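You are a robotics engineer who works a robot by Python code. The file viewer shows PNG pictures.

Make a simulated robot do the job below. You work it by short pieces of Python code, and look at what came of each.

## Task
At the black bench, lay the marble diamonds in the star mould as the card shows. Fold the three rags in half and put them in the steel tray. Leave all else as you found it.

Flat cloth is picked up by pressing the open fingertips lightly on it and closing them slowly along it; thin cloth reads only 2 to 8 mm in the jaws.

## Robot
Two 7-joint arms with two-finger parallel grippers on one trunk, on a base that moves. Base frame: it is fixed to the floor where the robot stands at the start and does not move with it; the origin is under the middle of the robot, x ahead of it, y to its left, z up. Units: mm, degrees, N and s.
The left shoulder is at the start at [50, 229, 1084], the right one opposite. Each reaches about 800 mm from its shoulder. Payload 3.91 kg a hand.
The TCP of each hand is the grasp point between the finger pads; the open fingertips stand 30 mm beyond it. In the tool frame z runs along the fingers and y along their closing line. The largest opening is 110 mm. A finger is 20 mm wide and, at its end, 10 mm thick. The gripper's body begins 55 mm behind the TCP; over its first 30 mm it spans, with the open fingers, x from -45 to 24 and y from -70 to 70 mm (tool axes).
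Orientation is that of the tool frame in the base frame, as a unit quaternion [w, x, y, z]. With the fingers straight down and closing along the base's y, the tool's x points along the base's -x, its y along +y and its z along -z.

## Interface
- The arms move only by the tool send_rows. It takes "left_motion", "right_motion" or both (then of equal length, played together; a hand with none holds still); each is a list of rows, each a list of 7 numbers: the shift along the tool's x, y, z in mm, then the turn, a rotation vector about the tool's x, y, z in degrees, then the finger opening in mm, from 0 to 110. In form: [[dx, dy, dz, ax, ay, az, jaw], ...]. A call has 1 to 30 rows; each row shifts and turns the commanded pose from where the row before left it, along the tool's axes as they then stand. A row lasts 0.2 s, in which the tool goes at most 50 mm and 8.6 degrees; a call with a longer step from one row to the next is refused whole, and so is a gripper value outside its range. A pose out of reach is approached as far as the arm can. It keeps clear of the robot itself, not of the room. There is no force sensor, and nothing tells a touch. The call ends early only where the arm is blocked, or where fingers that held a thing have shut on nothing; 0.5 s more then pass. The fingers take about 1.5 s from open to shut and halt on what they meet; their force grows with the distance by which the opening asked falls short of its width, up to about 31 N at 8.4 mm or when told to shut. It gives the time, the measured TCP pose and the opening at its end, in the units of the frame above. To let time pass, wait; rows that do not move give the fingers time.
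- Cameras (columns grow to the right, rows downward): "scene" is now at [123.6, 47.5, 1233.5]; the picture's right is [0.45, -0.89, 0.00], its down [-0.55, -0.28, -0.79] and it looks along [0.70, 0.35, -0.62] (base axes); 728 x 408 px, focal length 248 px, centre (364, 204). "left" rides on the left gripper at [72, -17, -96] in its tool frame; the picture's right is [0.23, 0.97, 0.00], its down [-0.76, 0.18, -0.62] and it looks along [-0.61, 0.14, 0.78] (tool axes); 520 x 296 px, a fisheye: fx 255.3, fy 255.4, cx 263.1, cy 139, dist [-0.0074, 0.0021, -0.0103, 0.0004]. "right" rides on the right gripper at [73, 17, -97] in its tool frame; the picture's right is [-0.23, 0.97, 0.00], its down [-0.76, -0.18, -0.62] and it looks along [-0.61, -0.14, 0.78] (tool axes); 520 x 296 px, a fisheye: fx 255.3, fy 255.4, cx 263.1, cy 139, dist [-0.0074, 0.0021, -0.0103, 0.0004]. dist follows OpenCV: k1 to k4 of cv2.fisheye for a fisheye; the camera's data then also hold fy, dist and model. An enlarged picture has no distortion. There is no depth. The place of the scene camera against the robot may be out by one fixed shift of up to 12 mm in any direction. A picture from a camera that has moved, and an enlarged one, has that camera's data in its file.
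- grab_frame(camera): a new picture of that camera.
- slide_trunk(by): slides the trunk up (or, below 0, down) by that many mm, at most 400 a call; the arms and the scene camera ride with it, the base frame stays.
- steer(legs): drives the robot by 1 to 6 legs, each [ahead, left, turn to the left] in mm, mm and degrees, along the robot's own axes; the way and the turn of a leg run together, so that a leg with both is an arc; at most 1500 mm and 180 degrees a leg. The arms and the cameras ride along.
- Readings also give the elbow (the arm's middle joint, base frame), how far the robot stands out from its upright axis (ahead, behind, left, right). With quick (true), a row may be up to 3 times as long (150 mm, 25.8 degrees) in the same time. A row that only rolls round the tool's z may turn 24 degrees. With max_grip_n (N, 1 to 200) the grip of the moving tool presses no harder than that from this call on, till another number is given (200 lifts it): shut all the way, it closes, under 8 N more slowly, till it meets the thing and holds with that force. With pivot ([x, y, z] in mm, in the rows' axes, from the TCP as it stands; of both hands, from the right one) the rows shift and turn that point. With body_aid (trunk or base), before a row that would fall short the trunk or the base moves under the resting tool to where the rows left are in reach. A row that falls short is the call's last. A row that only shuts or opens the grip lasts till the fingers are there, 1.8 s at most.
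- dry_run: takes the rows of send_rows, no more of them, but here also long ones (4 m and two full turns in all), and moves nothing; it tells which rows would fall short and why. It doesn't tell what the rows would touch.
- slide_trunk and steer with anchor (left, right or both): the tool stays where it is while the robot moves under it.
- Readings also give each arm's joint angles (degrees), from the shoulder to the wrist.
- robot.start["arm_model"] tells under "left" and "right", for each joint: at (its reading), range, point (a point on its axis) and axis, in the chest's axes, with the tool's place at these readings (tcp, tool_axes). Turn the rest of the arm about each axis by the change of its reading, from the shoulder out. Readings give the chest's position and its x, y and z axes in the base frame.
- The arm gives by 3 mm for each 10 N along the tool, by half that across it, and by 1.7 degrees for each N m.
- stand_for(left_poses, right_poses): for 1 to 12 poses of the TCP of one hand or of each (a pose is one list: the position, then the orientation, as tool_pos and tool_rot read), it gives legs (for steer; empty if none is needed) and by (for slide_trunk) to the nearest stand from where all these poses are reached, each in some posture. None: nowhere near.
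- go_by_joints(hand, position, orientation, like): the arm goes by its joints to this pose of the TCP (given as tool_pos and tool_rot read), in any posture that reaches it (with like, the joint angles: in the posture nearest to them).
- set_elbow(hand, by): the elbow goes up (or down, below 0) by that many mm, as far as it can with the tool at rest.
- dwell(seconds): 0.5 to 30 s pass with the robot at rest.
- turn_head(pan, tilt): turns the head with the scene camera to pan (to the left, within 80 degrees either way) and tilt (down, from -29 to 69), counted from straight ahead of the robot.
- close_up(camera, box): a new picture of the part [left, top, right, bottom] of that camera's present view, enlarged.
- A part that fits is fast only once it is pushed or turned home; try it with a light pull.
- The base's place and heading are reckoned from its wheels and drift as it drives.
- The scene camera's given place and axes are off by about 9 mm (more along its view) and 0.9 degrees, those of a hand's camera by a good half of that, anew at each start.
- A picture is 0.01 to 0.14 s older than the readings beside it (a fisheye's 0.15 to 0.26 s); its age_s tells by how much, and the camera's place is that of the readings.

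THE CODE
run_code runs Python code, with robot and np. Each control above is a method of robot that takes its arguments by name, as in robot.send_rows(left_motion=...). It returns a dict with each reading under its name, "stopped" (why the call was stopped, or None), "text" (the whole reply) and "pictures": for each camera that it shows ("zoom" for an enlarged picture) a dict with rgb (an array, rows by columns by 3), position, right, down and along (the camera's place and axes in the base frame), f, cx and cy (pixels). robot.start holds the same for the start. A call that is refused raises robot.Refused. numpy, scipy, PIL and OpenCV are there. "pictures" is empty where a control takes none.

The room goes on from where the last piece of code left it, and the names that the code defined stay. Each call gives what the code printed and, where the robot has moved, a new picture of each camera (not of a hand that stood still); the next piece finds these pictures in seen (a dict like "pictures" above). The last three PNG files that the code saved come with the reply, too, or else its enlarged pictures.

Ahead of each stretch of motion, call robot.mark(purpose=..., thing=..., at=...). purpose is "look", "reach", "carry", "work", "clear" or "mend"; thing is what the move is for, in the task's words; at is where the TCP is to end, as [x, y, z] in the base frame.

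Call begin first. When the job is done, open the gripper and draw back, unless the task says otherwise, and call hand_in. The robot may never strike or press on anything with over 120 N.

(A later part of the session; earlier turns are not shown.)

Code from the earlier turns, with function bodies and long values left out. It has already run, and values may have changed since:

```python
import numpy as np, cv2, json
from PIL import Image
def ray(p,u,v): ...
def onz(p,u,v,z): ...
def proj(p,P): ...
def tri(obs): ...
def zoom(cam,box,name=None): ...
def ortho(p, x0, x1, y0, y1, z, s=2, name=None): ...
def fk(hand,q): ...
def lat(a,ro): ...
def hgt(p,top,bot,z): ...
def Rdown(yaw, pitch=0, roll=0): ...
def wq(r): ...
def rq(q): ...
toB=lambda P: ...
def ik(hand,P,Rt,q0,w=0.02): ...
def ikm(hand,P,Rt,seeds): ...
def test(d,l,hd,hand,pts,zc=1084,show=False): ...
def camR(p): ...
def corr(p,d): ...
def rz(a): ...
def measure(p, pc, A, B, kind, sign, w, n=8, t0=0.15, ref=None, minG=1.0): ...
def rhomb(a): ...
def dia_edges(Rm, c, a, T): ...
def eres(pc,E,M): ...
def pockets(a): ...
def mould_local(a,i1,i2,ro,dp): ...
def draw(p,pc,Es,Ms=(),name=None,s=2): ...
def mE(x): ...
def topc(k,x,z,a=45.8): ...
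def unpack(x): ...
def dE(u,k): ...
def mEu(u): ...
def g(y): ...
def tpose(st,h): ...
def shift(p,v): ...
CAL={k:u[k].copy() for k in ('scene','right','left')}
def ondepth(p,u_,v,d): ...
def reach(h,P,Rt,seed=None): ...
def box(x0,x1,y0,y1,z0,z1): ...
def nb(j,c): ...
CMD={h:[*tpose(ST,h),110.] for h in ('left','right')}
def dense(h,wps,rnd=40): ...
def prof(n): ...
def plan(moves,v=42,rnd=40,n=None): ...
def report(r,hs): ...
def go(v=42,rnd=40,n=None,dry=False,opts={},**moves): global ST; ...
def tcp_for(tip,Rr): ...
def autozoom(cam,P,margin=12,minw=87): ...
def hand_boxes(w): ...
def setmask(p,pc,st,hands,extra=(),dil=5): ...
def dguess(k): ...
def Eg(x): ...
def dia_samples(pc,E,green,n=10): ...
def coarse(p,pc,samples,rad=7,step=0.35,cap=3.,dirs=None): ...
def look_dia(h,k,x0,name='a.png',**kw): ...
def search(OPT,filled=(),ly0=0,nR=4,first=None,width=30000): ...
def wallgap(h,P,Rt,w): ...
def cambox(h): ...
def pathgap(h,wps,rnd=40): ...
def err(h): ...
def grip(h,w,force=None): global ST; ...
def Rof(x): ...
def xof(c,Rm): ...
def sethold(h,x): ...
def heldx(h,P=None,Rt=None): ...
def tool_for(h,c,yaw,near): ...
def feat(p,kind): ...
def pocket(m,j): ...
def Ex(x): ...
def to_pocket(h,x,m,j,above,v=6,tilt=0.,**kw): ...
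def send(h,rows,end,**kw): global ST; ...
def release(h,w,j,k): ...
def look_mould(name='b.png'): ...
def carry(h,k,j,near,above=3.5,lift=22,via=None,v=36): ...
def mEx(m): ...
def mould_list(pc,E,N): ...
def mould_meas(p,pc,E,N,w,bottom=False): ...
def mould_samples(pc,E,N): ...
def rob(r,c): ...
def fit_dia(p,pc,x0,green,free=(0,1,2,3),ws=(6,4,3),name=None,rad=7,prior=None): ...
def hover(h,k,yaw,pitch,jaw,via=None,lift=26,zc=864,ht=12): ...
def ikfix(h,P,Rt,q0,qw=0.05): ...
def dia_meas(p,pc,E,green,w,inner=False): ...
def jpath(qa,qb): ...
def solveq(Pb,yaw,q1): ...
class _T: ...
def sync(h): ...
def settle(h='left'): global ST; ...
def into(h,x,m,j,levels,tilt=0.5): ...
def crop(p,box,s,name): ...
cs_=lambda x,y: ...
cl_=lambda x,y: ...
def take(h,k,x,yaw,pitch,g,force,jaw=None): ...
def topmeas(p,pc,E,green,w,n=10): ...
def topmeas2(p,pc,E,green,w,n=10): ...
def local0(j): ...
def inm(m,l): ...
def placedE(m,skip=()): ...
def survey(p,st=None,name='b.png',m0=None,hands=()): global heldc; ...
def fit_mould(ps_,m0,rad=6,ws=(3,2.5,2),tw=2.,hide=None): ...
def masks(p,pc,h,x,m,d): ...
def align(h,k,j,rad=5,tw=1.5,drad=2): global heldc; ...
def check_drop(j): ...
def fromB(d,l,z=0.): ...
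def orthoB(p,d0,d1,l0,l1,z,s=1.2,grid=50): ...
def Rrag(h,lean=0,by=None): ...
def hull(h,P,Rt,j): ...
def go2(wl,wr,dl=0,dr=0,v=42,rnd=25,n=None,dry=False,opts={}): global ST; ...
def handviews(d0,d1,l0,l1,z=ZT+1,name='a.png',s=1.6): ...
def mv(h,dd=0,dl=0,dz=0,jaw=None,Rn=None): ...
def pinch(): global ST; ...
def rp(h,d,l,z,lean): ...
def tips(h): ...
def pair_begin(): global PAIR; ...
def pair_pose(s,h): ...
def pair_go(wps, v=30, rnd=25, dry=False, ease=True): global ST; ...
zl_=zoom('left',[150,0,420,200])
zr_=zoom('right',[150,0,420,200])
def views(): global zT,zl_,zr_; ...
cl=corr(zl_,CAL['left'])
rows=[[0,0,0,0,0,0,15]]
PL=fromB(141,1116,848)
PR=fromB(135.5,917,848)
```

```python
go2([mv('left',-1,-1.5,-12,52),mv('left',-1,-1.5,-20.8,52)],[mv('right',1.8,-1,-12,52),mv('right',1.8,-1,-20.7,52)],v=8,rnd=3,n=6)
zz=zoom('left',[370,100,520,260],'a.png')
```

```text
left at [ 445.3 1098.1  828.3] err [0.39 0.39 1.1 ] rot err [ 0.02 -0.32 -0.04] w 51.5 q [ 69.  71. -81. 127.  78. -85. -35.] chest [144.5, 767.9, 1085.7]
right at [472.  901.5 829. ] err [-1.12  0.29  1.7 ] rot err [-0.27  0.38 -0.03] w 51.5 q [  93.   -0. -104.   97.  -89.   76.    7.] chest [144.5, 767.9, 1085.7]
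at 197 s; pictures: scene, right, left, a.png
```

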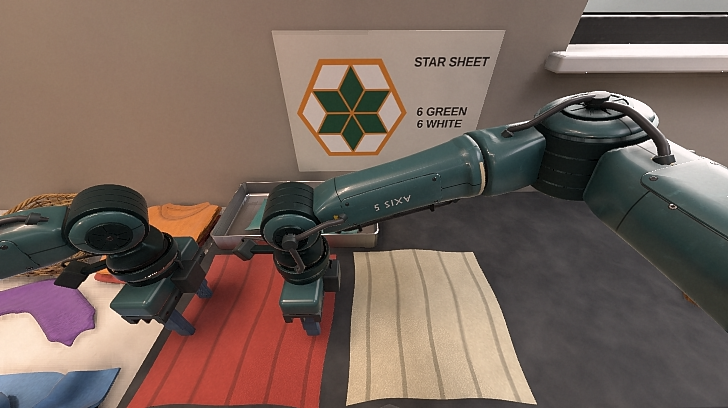

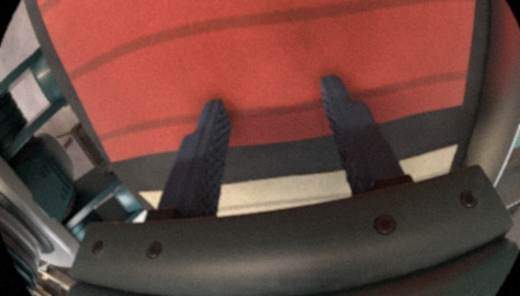

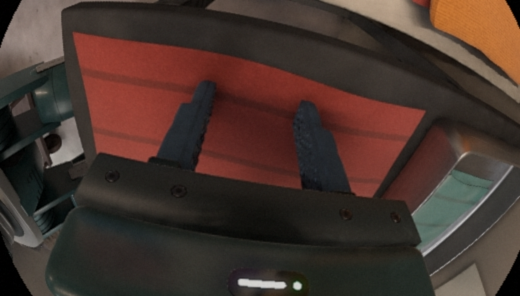

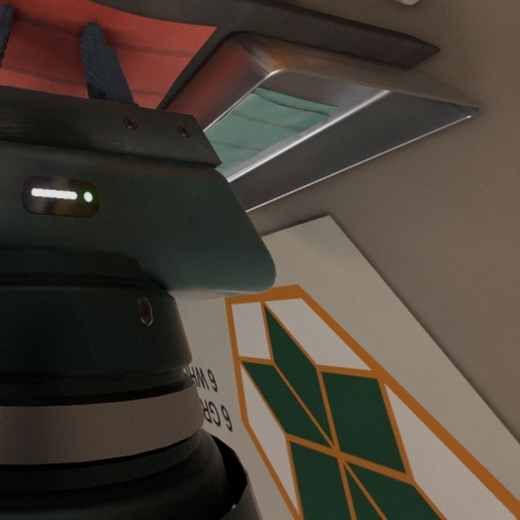

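```python
robot.mark(purpose='work',thing='red rag',at=[float(v) for v in CMD['left'][0]])
pinch()
handviews(-20,300,830,1200,s=2)
zT=zoom('scene',[110,250,340,408],'b.png')
```

```text
left at [ 445.6 1097.9  828.2] err [0.69 0.19 1.  ] rot err [ 0.11 -0.4  -0.04] w 2.7 q [ 69.  71. -81. 127.  78. -85. -35.] chest [144.5, 767.9, 1085.6]
right at [471.9 901.7 829.4] err [-1.22  0.49  2.1 ] rot err [0.06 0.25 0.13] w 2.7 q [  93.   -0. -104.   97.  -89.   75.    7.] chest [144.5, 767.9, 1085.6]
left tip centre [ 139.71 1116.31] 798.0862018623218
right tip centre [136.82 916.33] 799.4718513718121
at 206 s; pictures: scene, right, left, a.png, b.png
```

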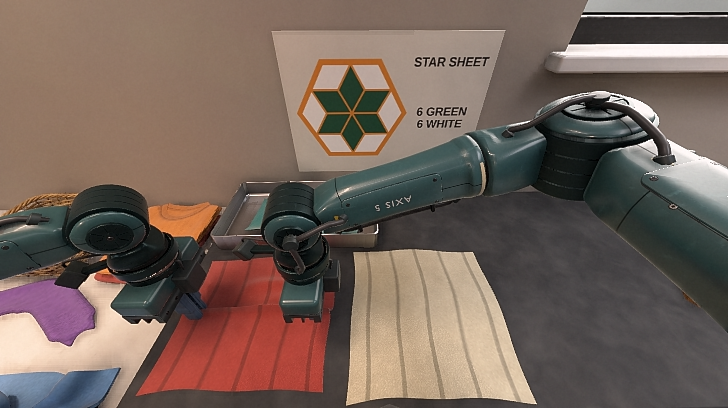

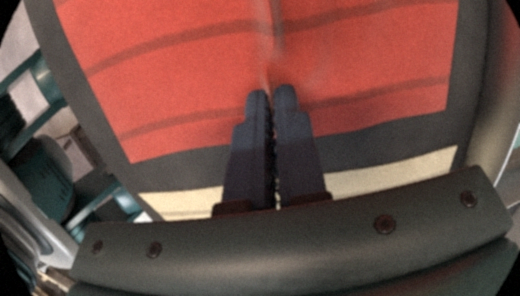

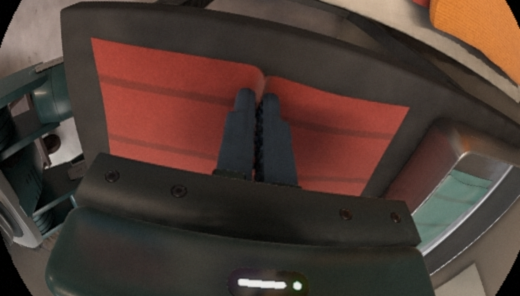

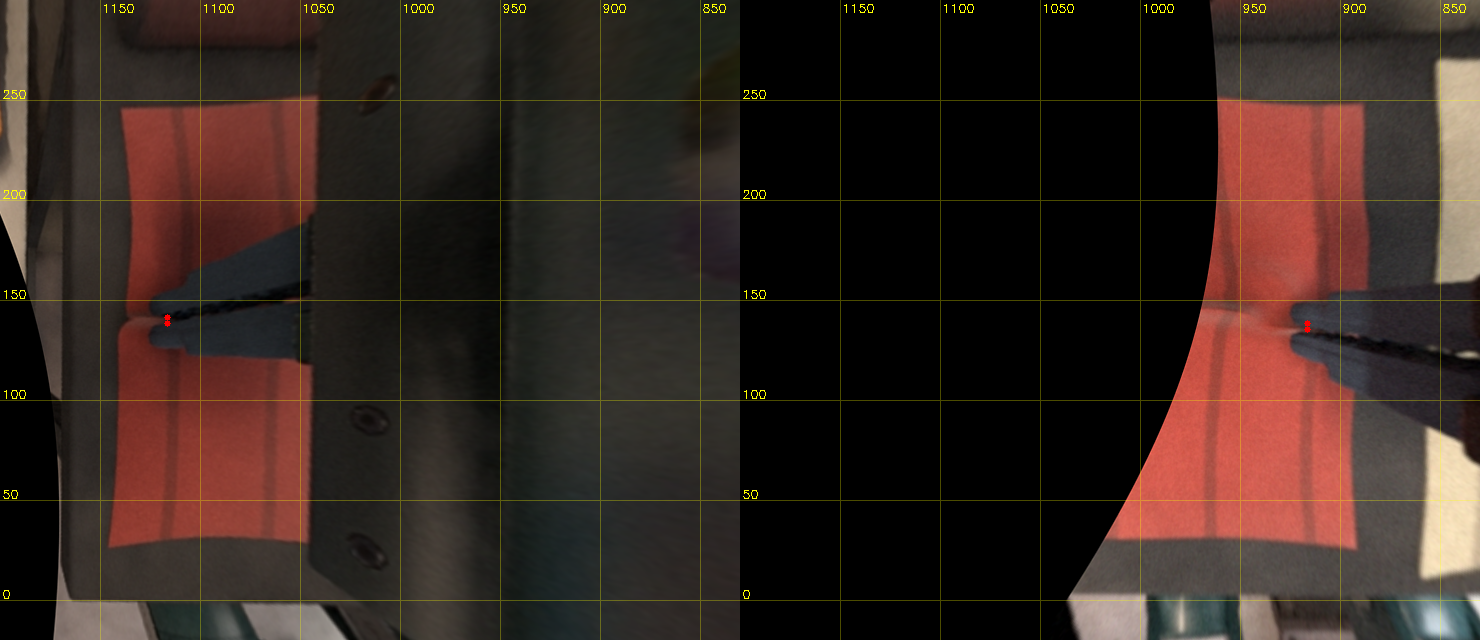

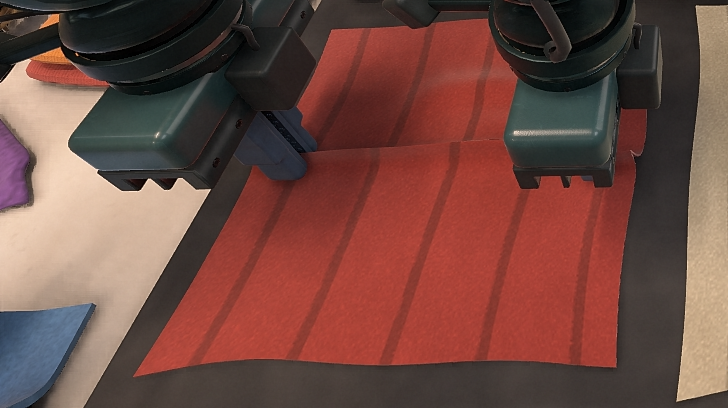

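```python
pair_begin(); s0_=PAIR['s']
robot.mark(purpose='carry',thing='red rag, folded in half, to the steel tray',at=[float(v) for v in fromB(320,1070,840)])
wps=[(s0_[0],s0_[1],968,s0_[3],0,0,0),(405,972,966,0,31,0,0),(436,972,932,0,34,0,0)]
pair_go(wps,v=26,rnd=35,dry=True)
pair_go(wps,v=26,rnd=35); settle('left'); sync('right'); views()
```

```text
pair [ 138.65 1015.25  797.25   -0.78    0.      0.      0.  ] spacing 198.5183870577233
22 every row is in reach
left at [ 727.2 1099.8  956.8] err [-0.29  1.36 -0.03] rot err [-0.22 -0.09 -0.18] w 2.7 q [ 84.  43. -76.  87.  62. -74. -46.] chest [144.9, 768.3, 1083.2]
right at [757.5 904.1 955.8] err [-0.82  1.77 -1.11] rot err [-0.31  0.17  0.02] w 2.3 q [ 101.   -0. -103.   62. -105.   69.  -23.] chest [144.9, 768.3, 1083.2]
at 212 s; pictures: scene, right, left, a.png, b.png
```

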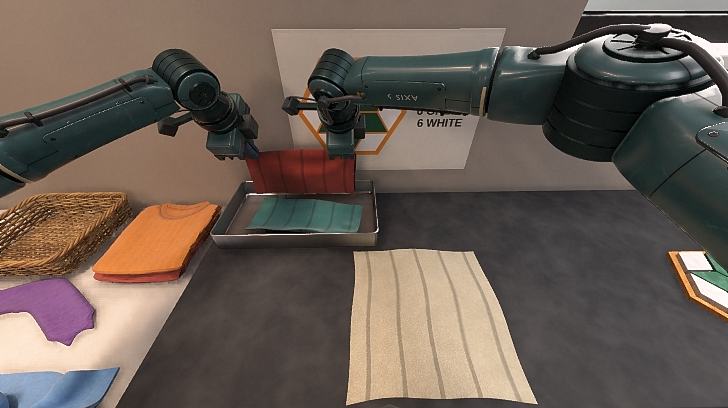

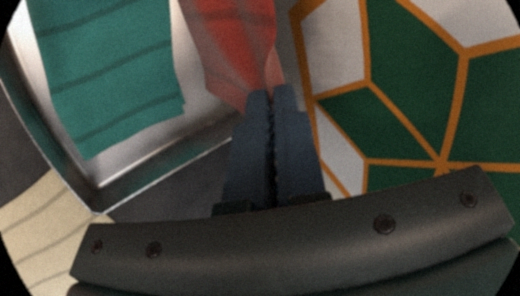

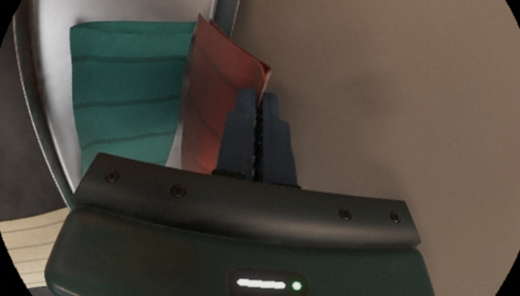

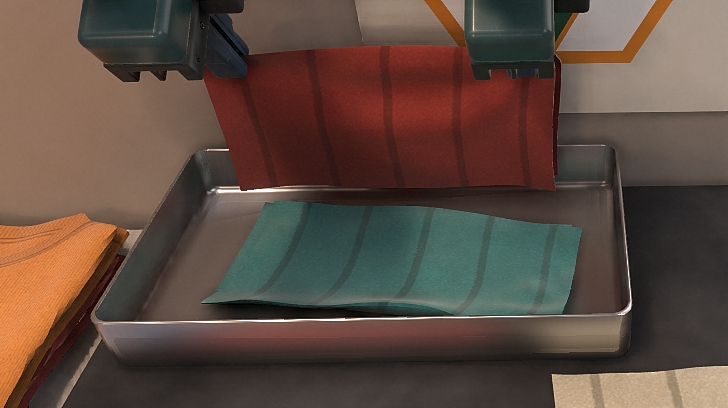

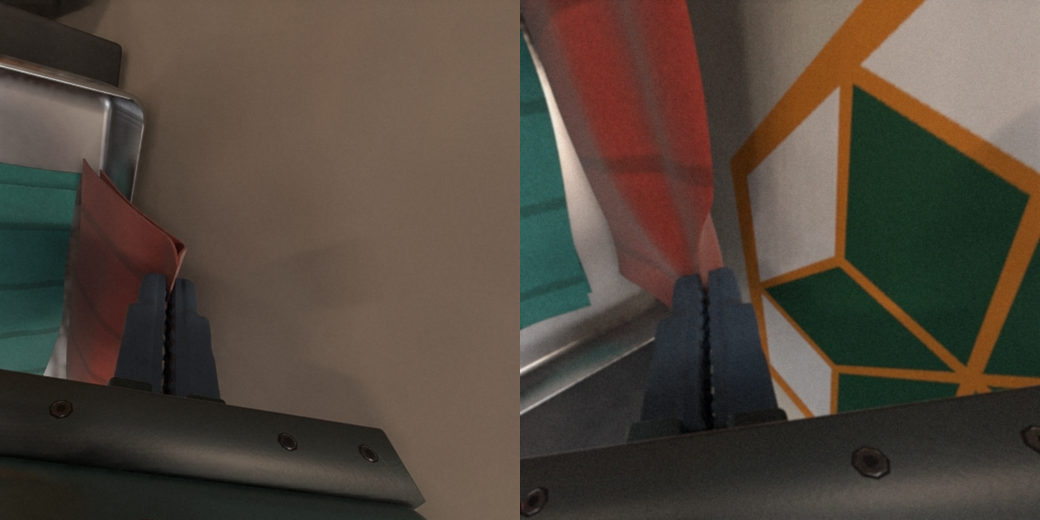

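```python
z9=zoom('scene',[238,180,370,245]); Image.fromarray(z9['rgb']).resize((1456,816),Image.BICUBIC).save('a.png')
Image.fromarray(orthoB(corr(z9,CAL['scene']),270,480,800,1150,803,s=3.5,grid=25)).save('b.png')
z1_=zoom('left',[55,0,225,175]); z2_=zoom('right',[25,0,215,175]); Image.fromarray(np.hstack([z1_['rgb'],z2_['rgb']])).resize((1560,780),Image.BICUBIC).save('c.png')
cT=corr(zT,CAL['scene']); cl=corr(zl_,CAL['left']); cr=corr(zr_,CAL['right'])
for o in ([(cT,241,191),(cl,85,157)],[(cT,556,191),(cr,100,271)]):
    X,e=tri(o); print(toB(X),X[2],e)
```

```text
[ 436.97 1104.14] 818.9757828467443 [np.float64(0.6991805289536006), np.float64(0.6991805289534829)]
[431.37 854.32] 820.665092859524 [np.float64(1.4192414122261745), np.float64(1.4192414122261208)]
at 212 s; pictures: a.png, b.png, c.png
```

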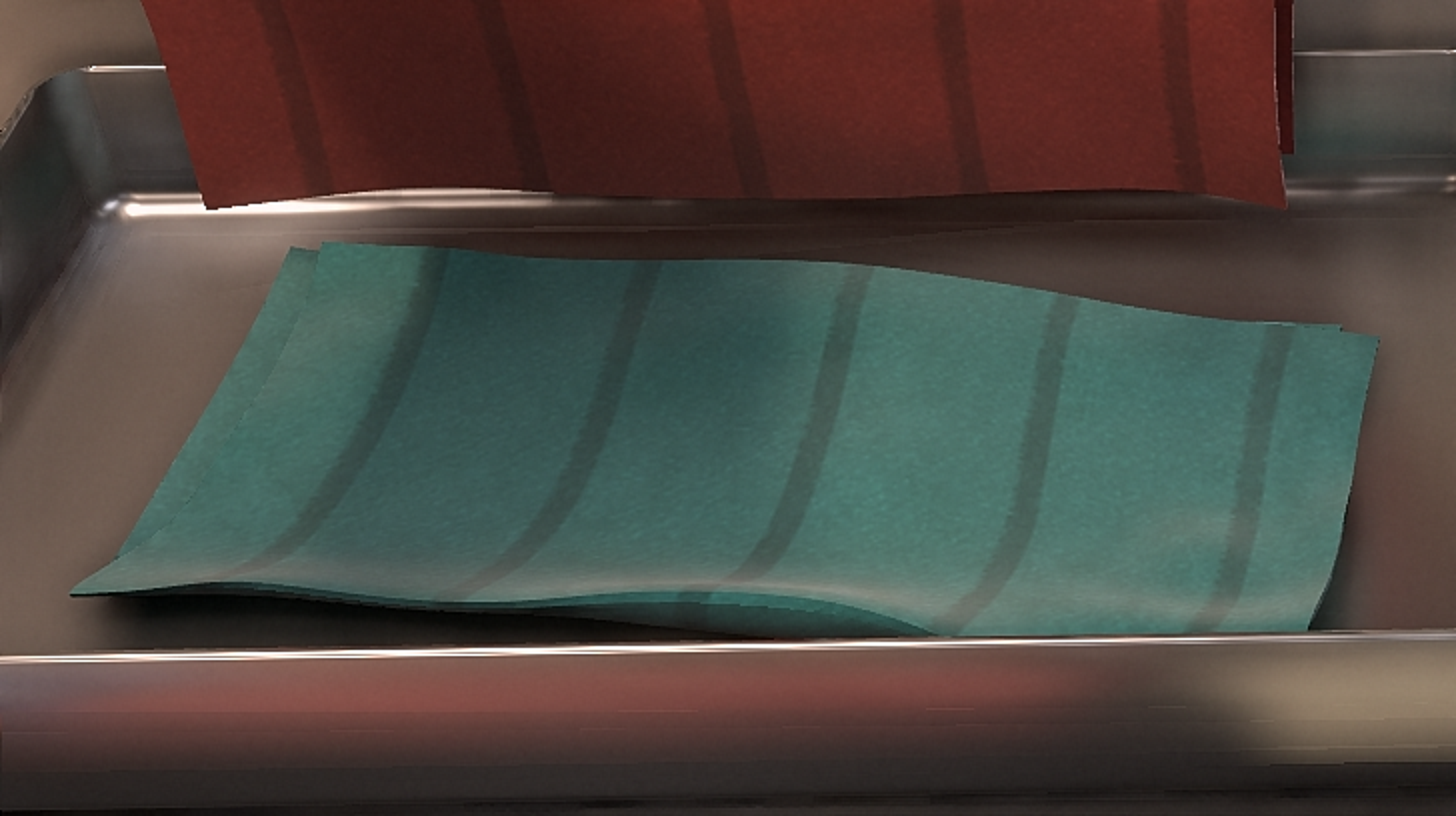

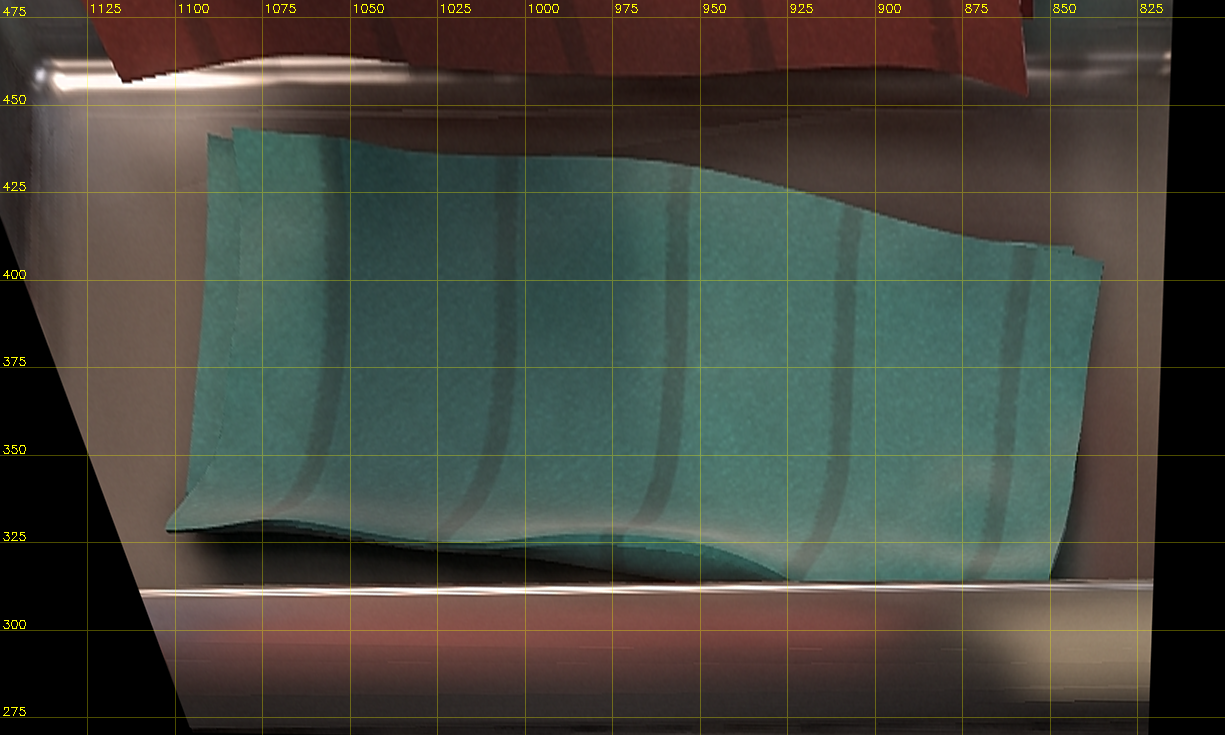

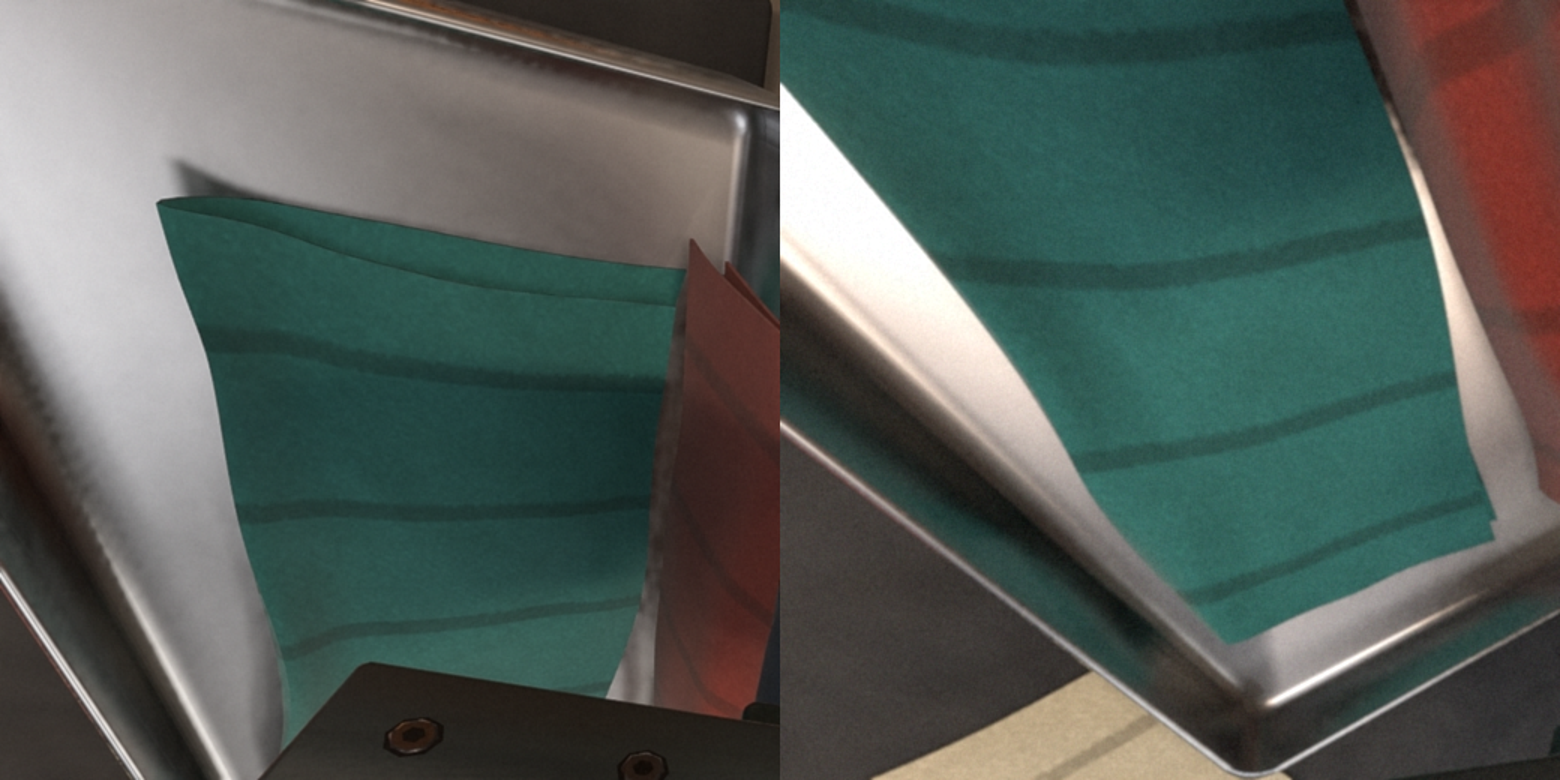

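```python
pair_go([(441,972,922,0,35,0,0),(424,972,910,0,34,0,0),(404,972,895,0,33,0,0),(385,972,876,0,31,0,0),(360,972,853,0,28,0,0),(342,972,829,0,26,0,0),(333,972,811,0,25,0,0)],v=12,rnd=8); settle('left'); sync('right'); views()
```

```text
left at [ 629.7 1083.9  838.1] err [-0.08  0.85 -0.04] rot err [-0.18 -0.25  0.16] w 2.7 q [ 73.  52. -82. 105.  58. -73. -34.] chest [144.8, 768.3, 1082.8]
right at [659.6 887.8 839. ] err [-1.03  0.86  0.77] rot err [-0.01  0.19  0.41] w 2.3 q [  94.    5. -108.   83. -109.   68.   -6.] chest [144.8, 768.3, 1082.8]
at 216 s; pictures: scene, right, left, a.png, b.png
```

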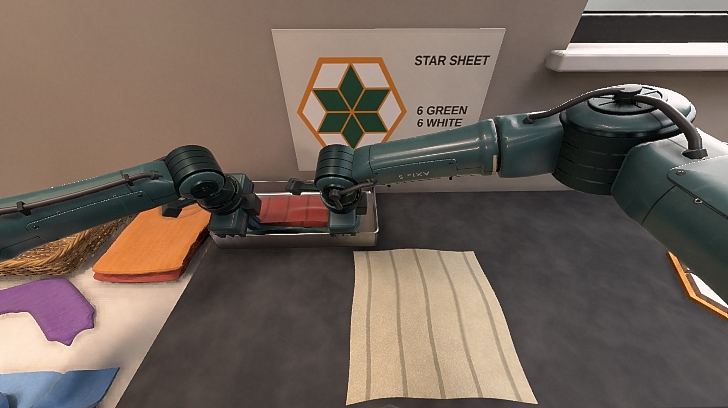

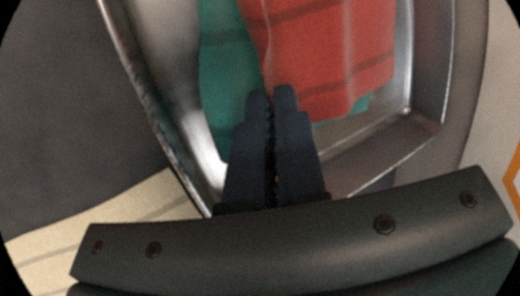

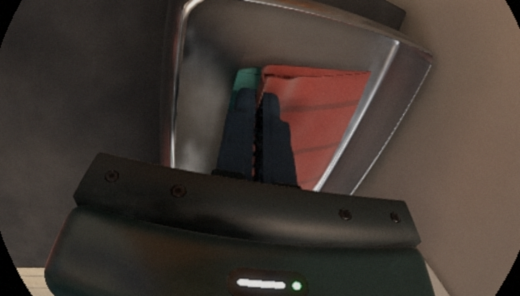

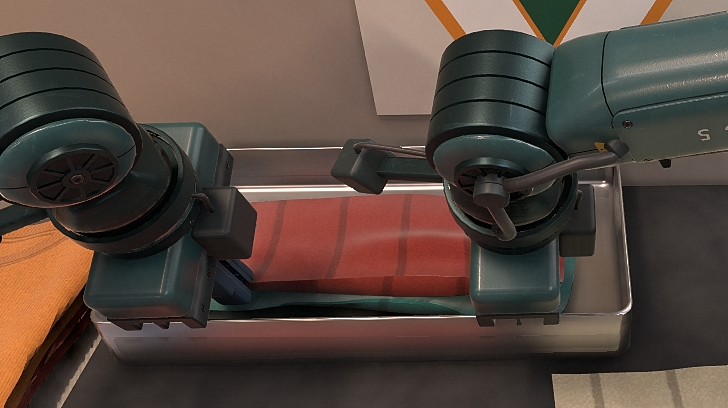

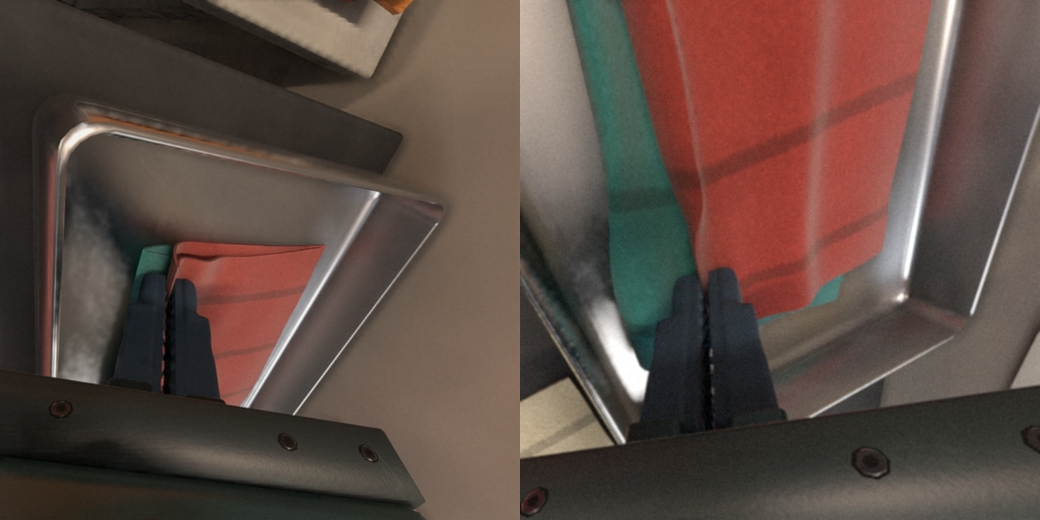

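```python
robot.mark(purpose='clear',thing='red rag',at=[float(v) for v in fromB(300,1070,895)])
rows=[[0,0,0,0,0,0,16]]; ST=robot.send_rows(left_motion=rows,right_motion=rows)
for h in CMD: CMD[h][2]=16
PAIR['s'][6]=16
pair_go([(323,972,830,0,25,0,16),(310,972,868,0,22,0,20)],v=14,rnd=10)
PL=fromB(141,829,848); PR=fromB(137,631,848)
robot.mark(purpose='reach',thing='beige rag',at=[float(v) for v in PL-[0,0,21]])
wl=[(fromB(215,960,903),Rrag('left',8),45),(PL+[0,20,22],Rrag('left'),52),(PL,Rrag('left'),52)]; wr=[(fromB(215,762,903),Rrag('right',8),45),(PR+[0,20,22],Rrag('right'),52),(PR,Rrag('right'),52)]
go2(wl,wr,v=40,rnd=30,dry=True)
go2(wl,wr,v=40,rnd=30)
settle('left'); sync('right')
zT=zoom('scene',[195,155,395,262],'b.png')
handviews(-20,300,550,920,s=2)
```

```text
left at [ 608.2 1081.   895.7] err [-0.28  1.3  -0.07] rot err [-0.11 -0.09  0.14] w 18.7 q [ 78.  54. -78. 110.  66. -82. -35.] chest [145.1, 768.3, 1084.0]
right at [638.4 884.4 895.7] err [-0.93  0.81 -0.16] rot err [-0.24  0.32  0.15] w 18.3 q [ 100.    6. -104.   87. -101.   74.   -7.] chest [145.1, 768.3, 1084.0]
10 every row is in reach
left at [490.  816.4 847.3] err [-0.31  0.56 -0.7 ] rot err [-0.08 -0.09  0.04] w 49.9 q [ 75.  16. -84. 110.  77. -96.   2.] chest [145.0, 768.3, 1083.6]
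right at [516.8 620.  848.9] err [-0.37  0.37  0.9 ] rot err [-0.27  0.38  0.29] w 52.6 q [  99.   56. -110.  129.  -94.   78.  -18.] chest [145.0, 768.3, 1083.6]
left tip centre [139.95 831.64] 817.7258597416776
right tip centre [137.11 630.64] 819.3938631873461
at 221 s; pictures: scene, right, left, b.png, a.png
```

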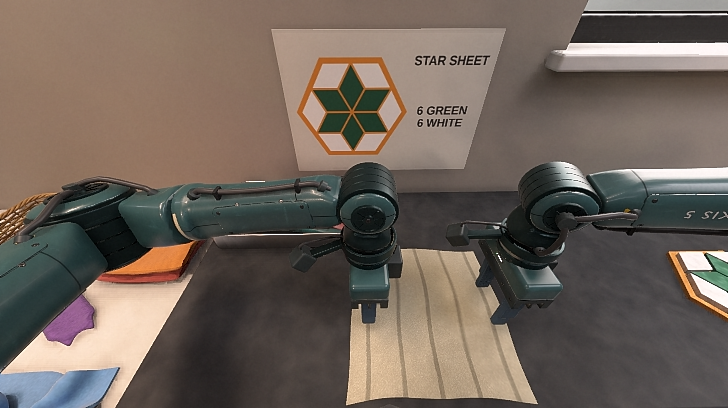

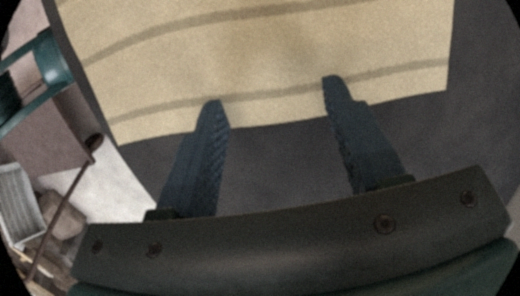

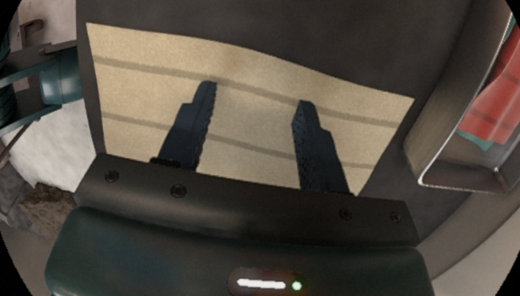

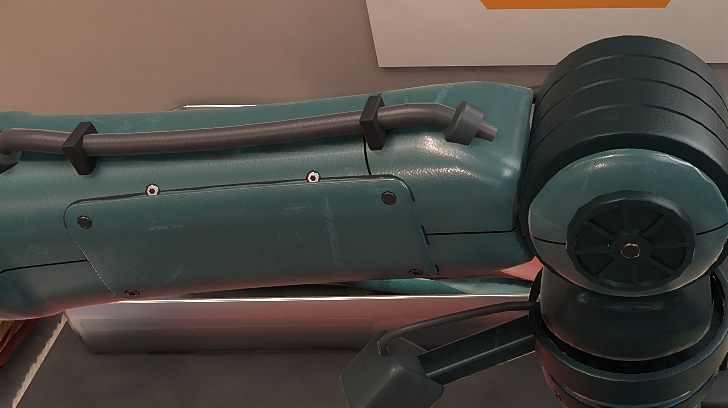

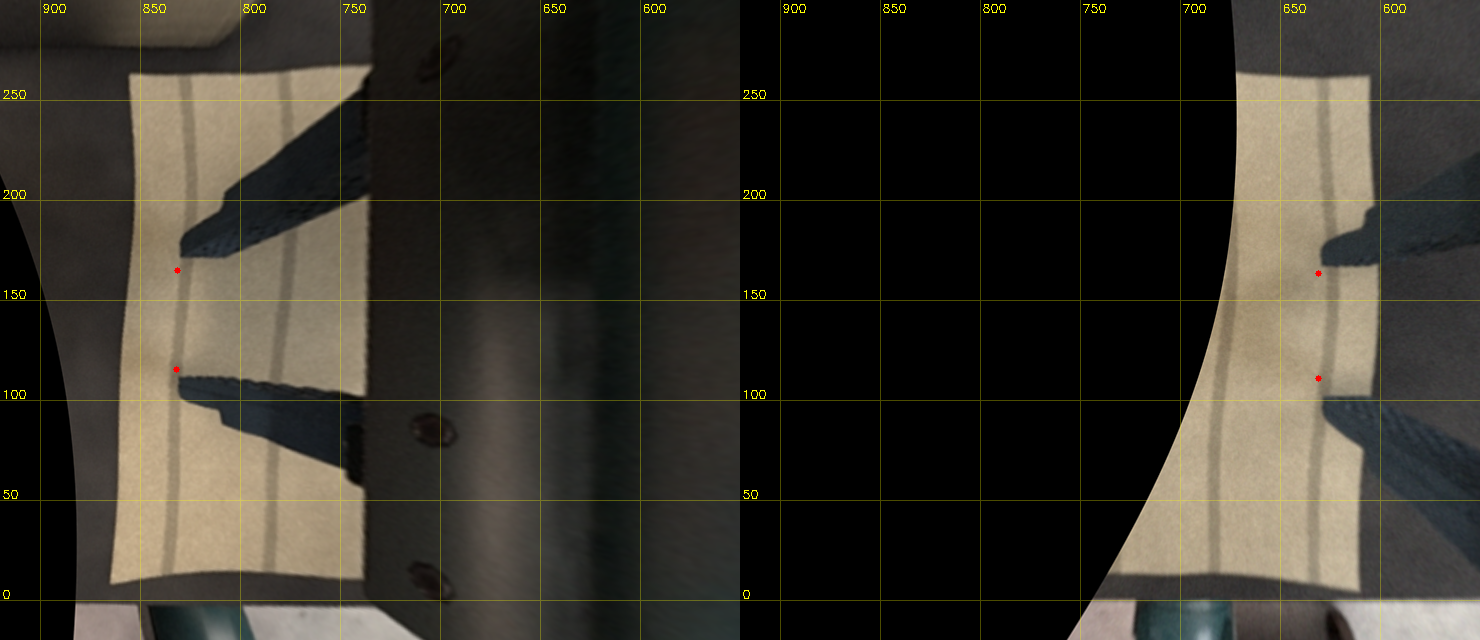

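```python
import inspect
print({h:(np.round(toB(CMD[h][0]),1),round(CMD[h][0][2],1),CMD[h][2]) for h in CMD})
print(ST['text'][:1500])
```

```text
{'left': (array([141., 829.]), np.float64(848.0), 52.0), 'right': (array([137., 631.]), np.float64(848.0), 52.0)}
t: 221.4
left_tool_pos: [490.0, 816.6, 847.7]
left_tool_rot: [0.002, 0.655, 0.756, 0.0]
left_width: 49.9
left_joint angles: [75.4, 15.8, -84.2, 110.3, 77.2, -96.2, 2.3]
left_elbow: [439.8, 1112.2, 1008.9]
right_tool_pos: [516.7, 620.0, 849.1]
right_tool_rot: [-0.001, 0.648, 0.762, -0.004]
right_width: 52.6
right_joint angles: [98.8, 56.1, -109.5, 128.7, -93.5, 77.8, -18.2]
right_elbow: [453.1, 335.0, 1105.9]
trunk travel left (down, up): [-303.0, 200.0]
robot x, y, heading: [143.6, 768.1, 9.0]
stands out: [410.0, 300.0, 350.0, 540.0]
chest position: [145.0, 768.2, 1083.6]
chest axes: [[0.9881, 0.1539, 0.0], [-0.1539, 0.9881, 0.0], [0.0, 0.0, 1.0]]
head pan, tilt: [0.0, 40.1]
at 221 s; pictures: none, as the robot has not moved
```

```python
go2([mv('left',-2,-1.5,-12,52),mv('left',-2,-1.5,-20.3,52)],[mv('right',-2.5,0,-12,52),mv('right',-2.5,0,-20.3,52)],v=8,rnd=3,n=6)
```

```text
left at [489.  815.1 828.6] err [0.43 1.05 0.9 ] rot err [-0.15 -0.17 -0.04] w 49.9 q [ 74.  16. -86. 110.  75. -95.   2.] chest [144.8, 768.2, 1083.6]
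right at [513.9 619.5 829.7] err [-0.8   0.26  2.  ] rot err [-0.27  0.38  0.29] w 51.5 q [  96.   56. -111.  128.  -97.   76.  -17.] chest [144.8, 768.2, 1083.6]
at 223 s; pictures: scene, right, left
```

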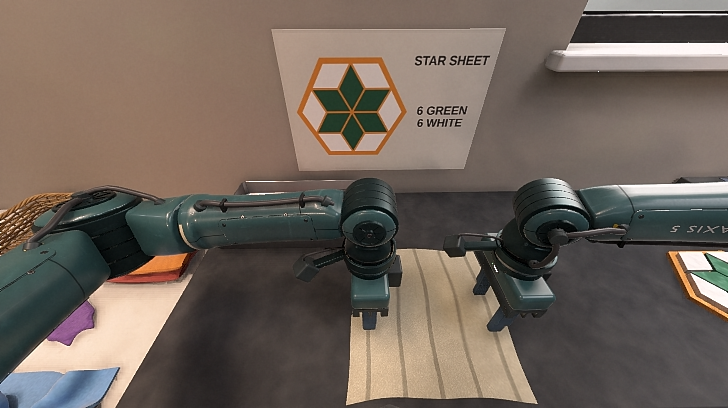

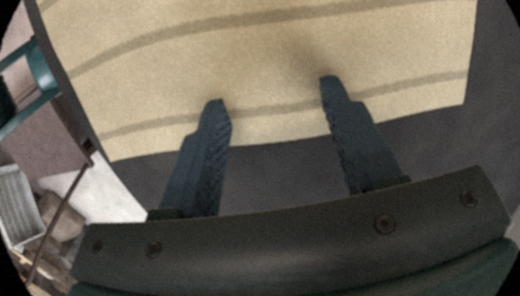

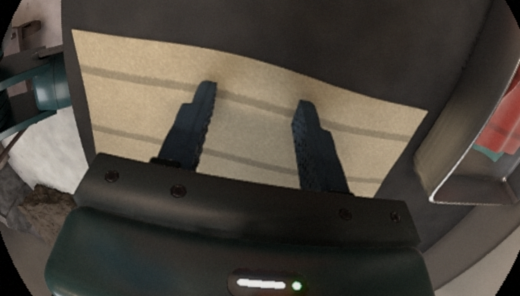

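```python
robot.mark(purpose='work',thing='beige rag',at=[float(x) for x in CMD['left'][0]])
pinch()
handviews(-20,300,550,920,s=2)
```

```text
left at [488.7 814.7 828.5] err [0.13 0.65 0.8 ] rot err [ 0.02 -0.32 -0.04] w 2.3 q [ 74.  16. -86. 110.  75. -95.   2.] chest [144.8, 768.2, 1083.6]
right at [513.9 619.6 829.8] err [-0.8   0.36  2.1 ] rot err [-0.35  0.3   0.13] w 0.4 q [  96.   56. -111.  128.  -97.   76.  -17.] chest [144.8, 768.2, 1083.6]
left tip centre [138.18 830.01] 798.5234716614768
right tip centre [134.41 630.87] 799.8039675179001
at 232 s; pictures: scene, right, left, a.png
```

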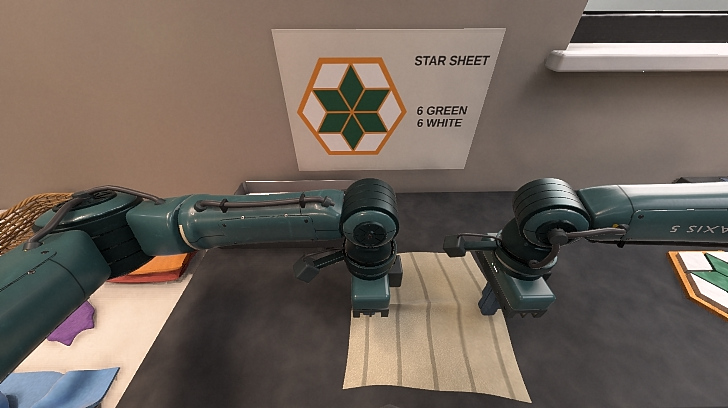

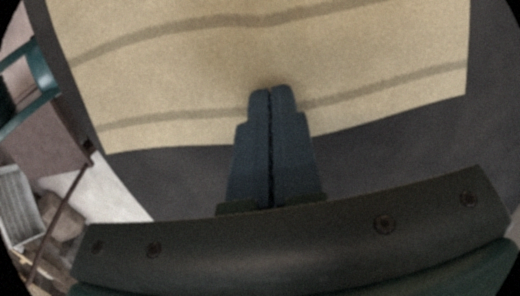

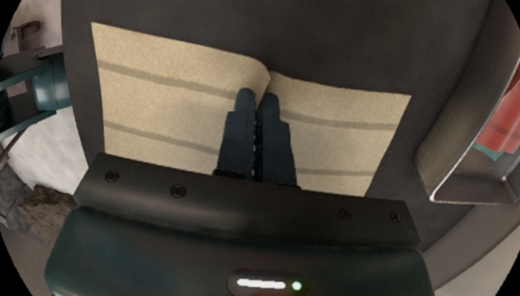

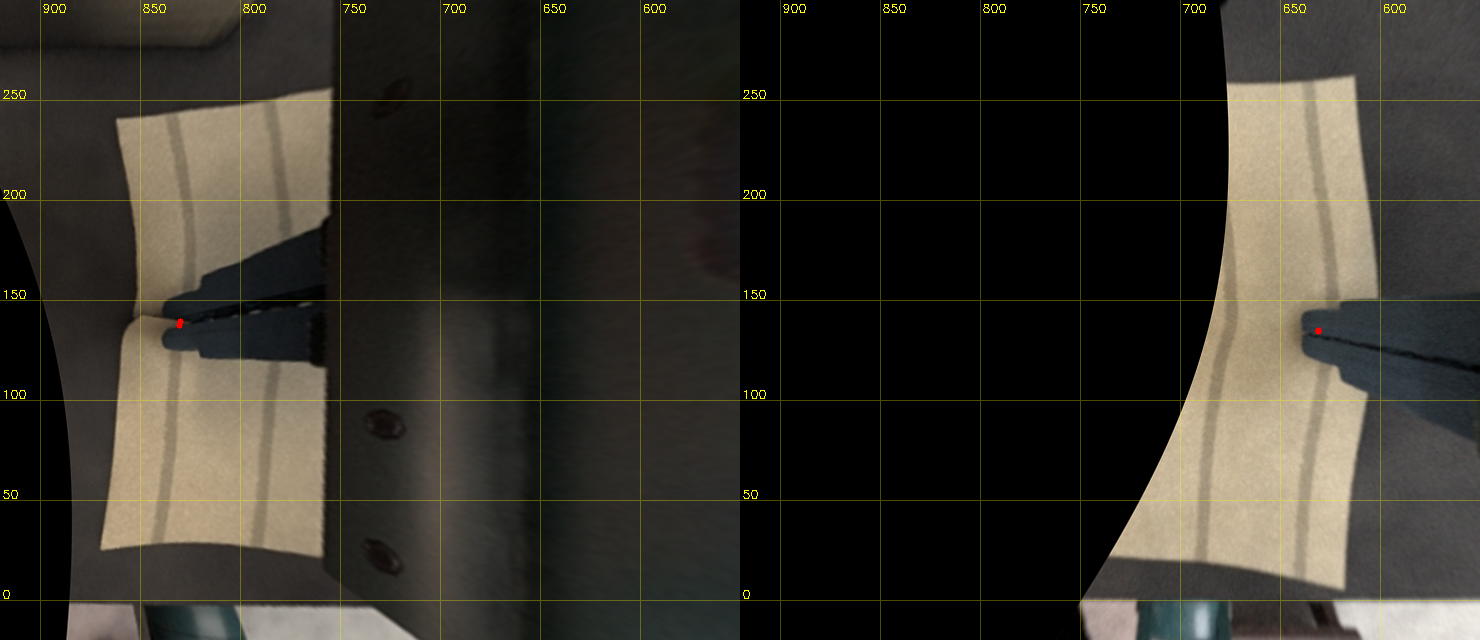

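```python
robot.mark(purpose='mend',thing='beige rag',at=[float(x) for x in CMD['right'][0]-[0,0,1.8]])
P0,R0,_=CMD['right']
dzs=[4,2,0,0,0,-3,-3,-1.8,0]; js=[0,14,30,44,52,52,52,52,52]
rows=[[*map(float,R0.T@np.array([0,0,d])),0,0,0,j] for d,j in zip(dzs,js)]
ST2=robot.send_rows(right_motion=rows)
ST.update({k:v for k,v in ST2.items() if k not in('pictures',)})
CMD['right']=[P0+[0,0,sum(dzs)],R0,52]
print(ST2['text'][:600]); report(ST2,['right'])
```

```text
t: 234.0
left_tool_pos: [488.7, 814.7, 828.6]
left_tool_rot: [0.003, 0.655, 0.755, 0.001]
left_width: 2.3
left_joint angles: [73.6, 15.7, -86.1, 109.8, 74.6, -94.6, 2.2]
left_elbow: [437.9, 1111.2, 999.2]
right_tool_pos: [514.2, 619.5, 829.3]
right_tool_rot: [0.001, 0.649, 0.761, -0.004]
right_width: 51.5
right_joint angles: [95.9, 55.6, -110.6, 128.4, -97.1, 76.1, -17.2]
right_elbow: [454.9, 337.3, 1095.9]
right joints allow a turn about the tool's z of: [190.0, -150.0]
trunk travel left (down, up): [-303.0, 200.0]
robot x, y, heading: [143.6, 768.1, 9.0]
stands out: [410.0, 300.0, 350.0, 540
right at [514.2 619.5 829.3] err [-0.5   0.26  3.4 ] rot err [-0.42  0.21  0.13] w 51.5 q [  96.   56. -111.  128.  -97.   76.  -17.] chest [144.6, 768.3, 1083.7]
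at 234 s; pictures: scene, right
```

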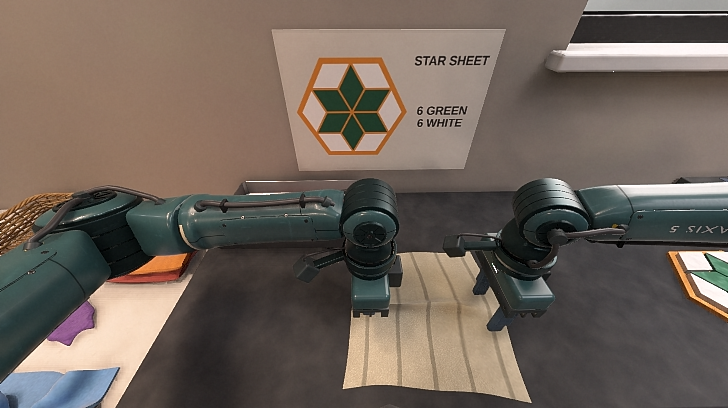

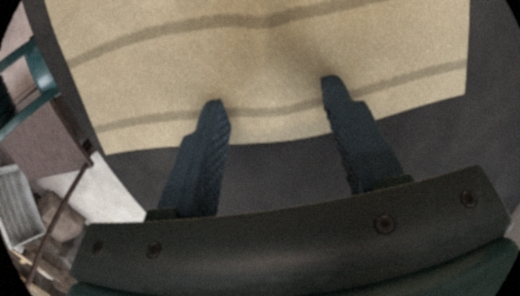

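```python
robot.mark(purpose='work',thing='beige rag',at=[float(x) for x in CMD['right'][0]])
rows=[[0,0,0,0,0,0,j] for j in (46,40,34,28,22,16,10,0)]
ST=robot.send_rows(right_motion=rows,max_grip_n=30); CMD['right'][2]=0
report(ST,['left','right']); settle('left'); sync('right')
handviews(-20,300,550,920,s=2)
```

```text
left at [488.7 814.7 828.6] err [0.13 0.65 0.9 ] rot err [-0.14 -0.33 -0.04] w 2.3 q [ 74.  16. -86. 110.  75. -95.   2.] chest [144.6, 768.3, 1083.6]
right at [514.1 620.1 829.2] err [-0.6   0.86  3.3 ] rot err [-0.44  0.37  0.13] w 2.7 q [  97.   55. -112.  128.  -97.   75.  -17.] chest [144.6, 768.3, 1083.6]
left tip centre [138.17 830.  ] 798.550706372269
right tip centre [134.47 631.42] 799.2745498619538
at 243 s; pictures: scene, right, a.png
```

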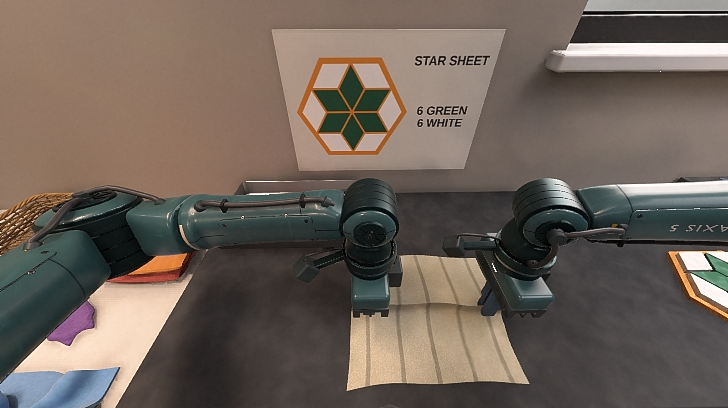

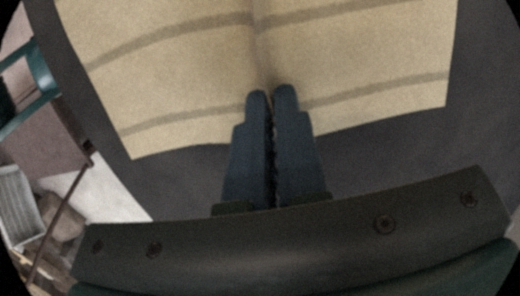

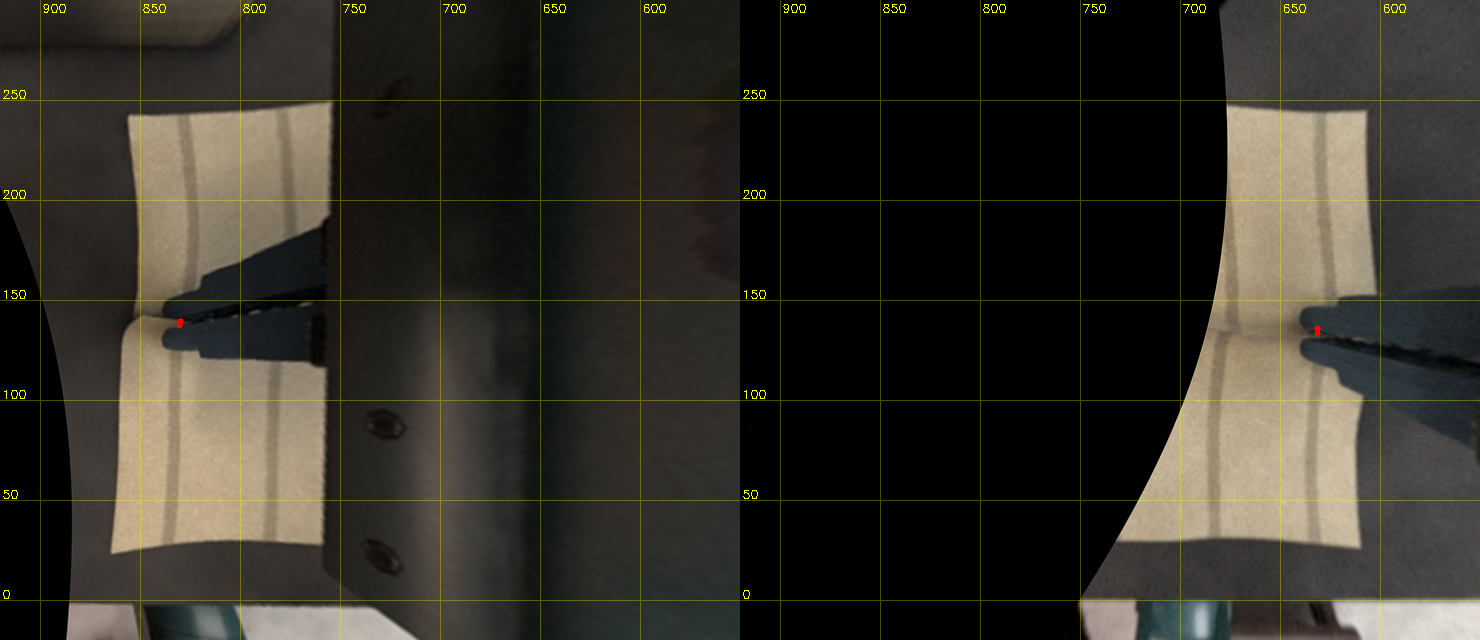

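```python
pair_begin(); s0_=PAIR['s']
wp=[(s0_[0],s0_[1],972,s0_[3],0,0,0),(405,972,970,0,31,0,0),(433,972,942,0,34,0,0)]
pair_go(wp,v=26,rnd=35,dry=True)
z=zoom('left',[400,20,520,220],'a.png')
```

```text
pair [136.75 729.25 796.8   -1.31   0.     0.     0.  ] spacing 196.55976190461757
26 every row is in reach
at 243 s; pictures: scene, a.png
```

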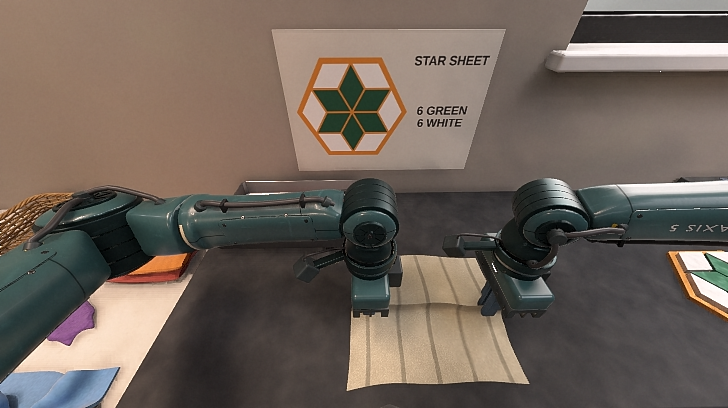

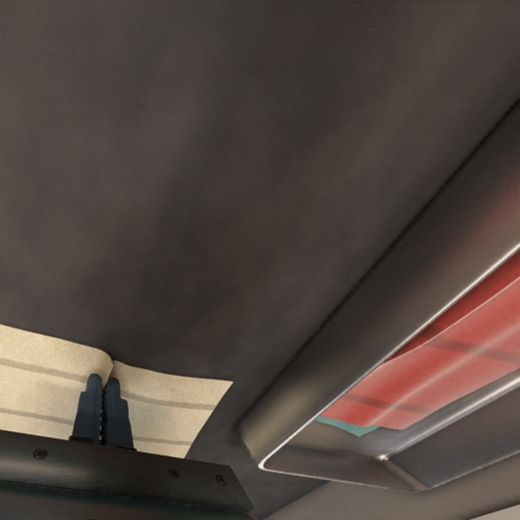

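```python
robot.mark(purpose='carry',thing='beige rag',at=[float(x) for x in pair_pose(np.array([333,972,815,0,25,0,0.]),'left')[0]])
pair_go(wp,v=26,rnd=35)
settle('left'); sync('right'); views()
```

```text
left at [ 723.7 1098.3  967.5] err [-0.45  1.38 -0.12] rot err [ 0.11 -0.4  -0.1 ] w 2.3 q [ 89.  44. -82.  88.  65. -73. -44.] chest [145.0, 768.4, 1084.5]
right at [755.3 905.  964.9] err [-0.43  2.08 -1.22] rot err [-0.23  0.18  0.28] w 2.7 q [ 103.   -0. -104.   63. -103.   69.  -24.] chest [145.0, 768.4, 1084.5]
at 249 s; pictures: scene, right, left, a.png, b.png
```

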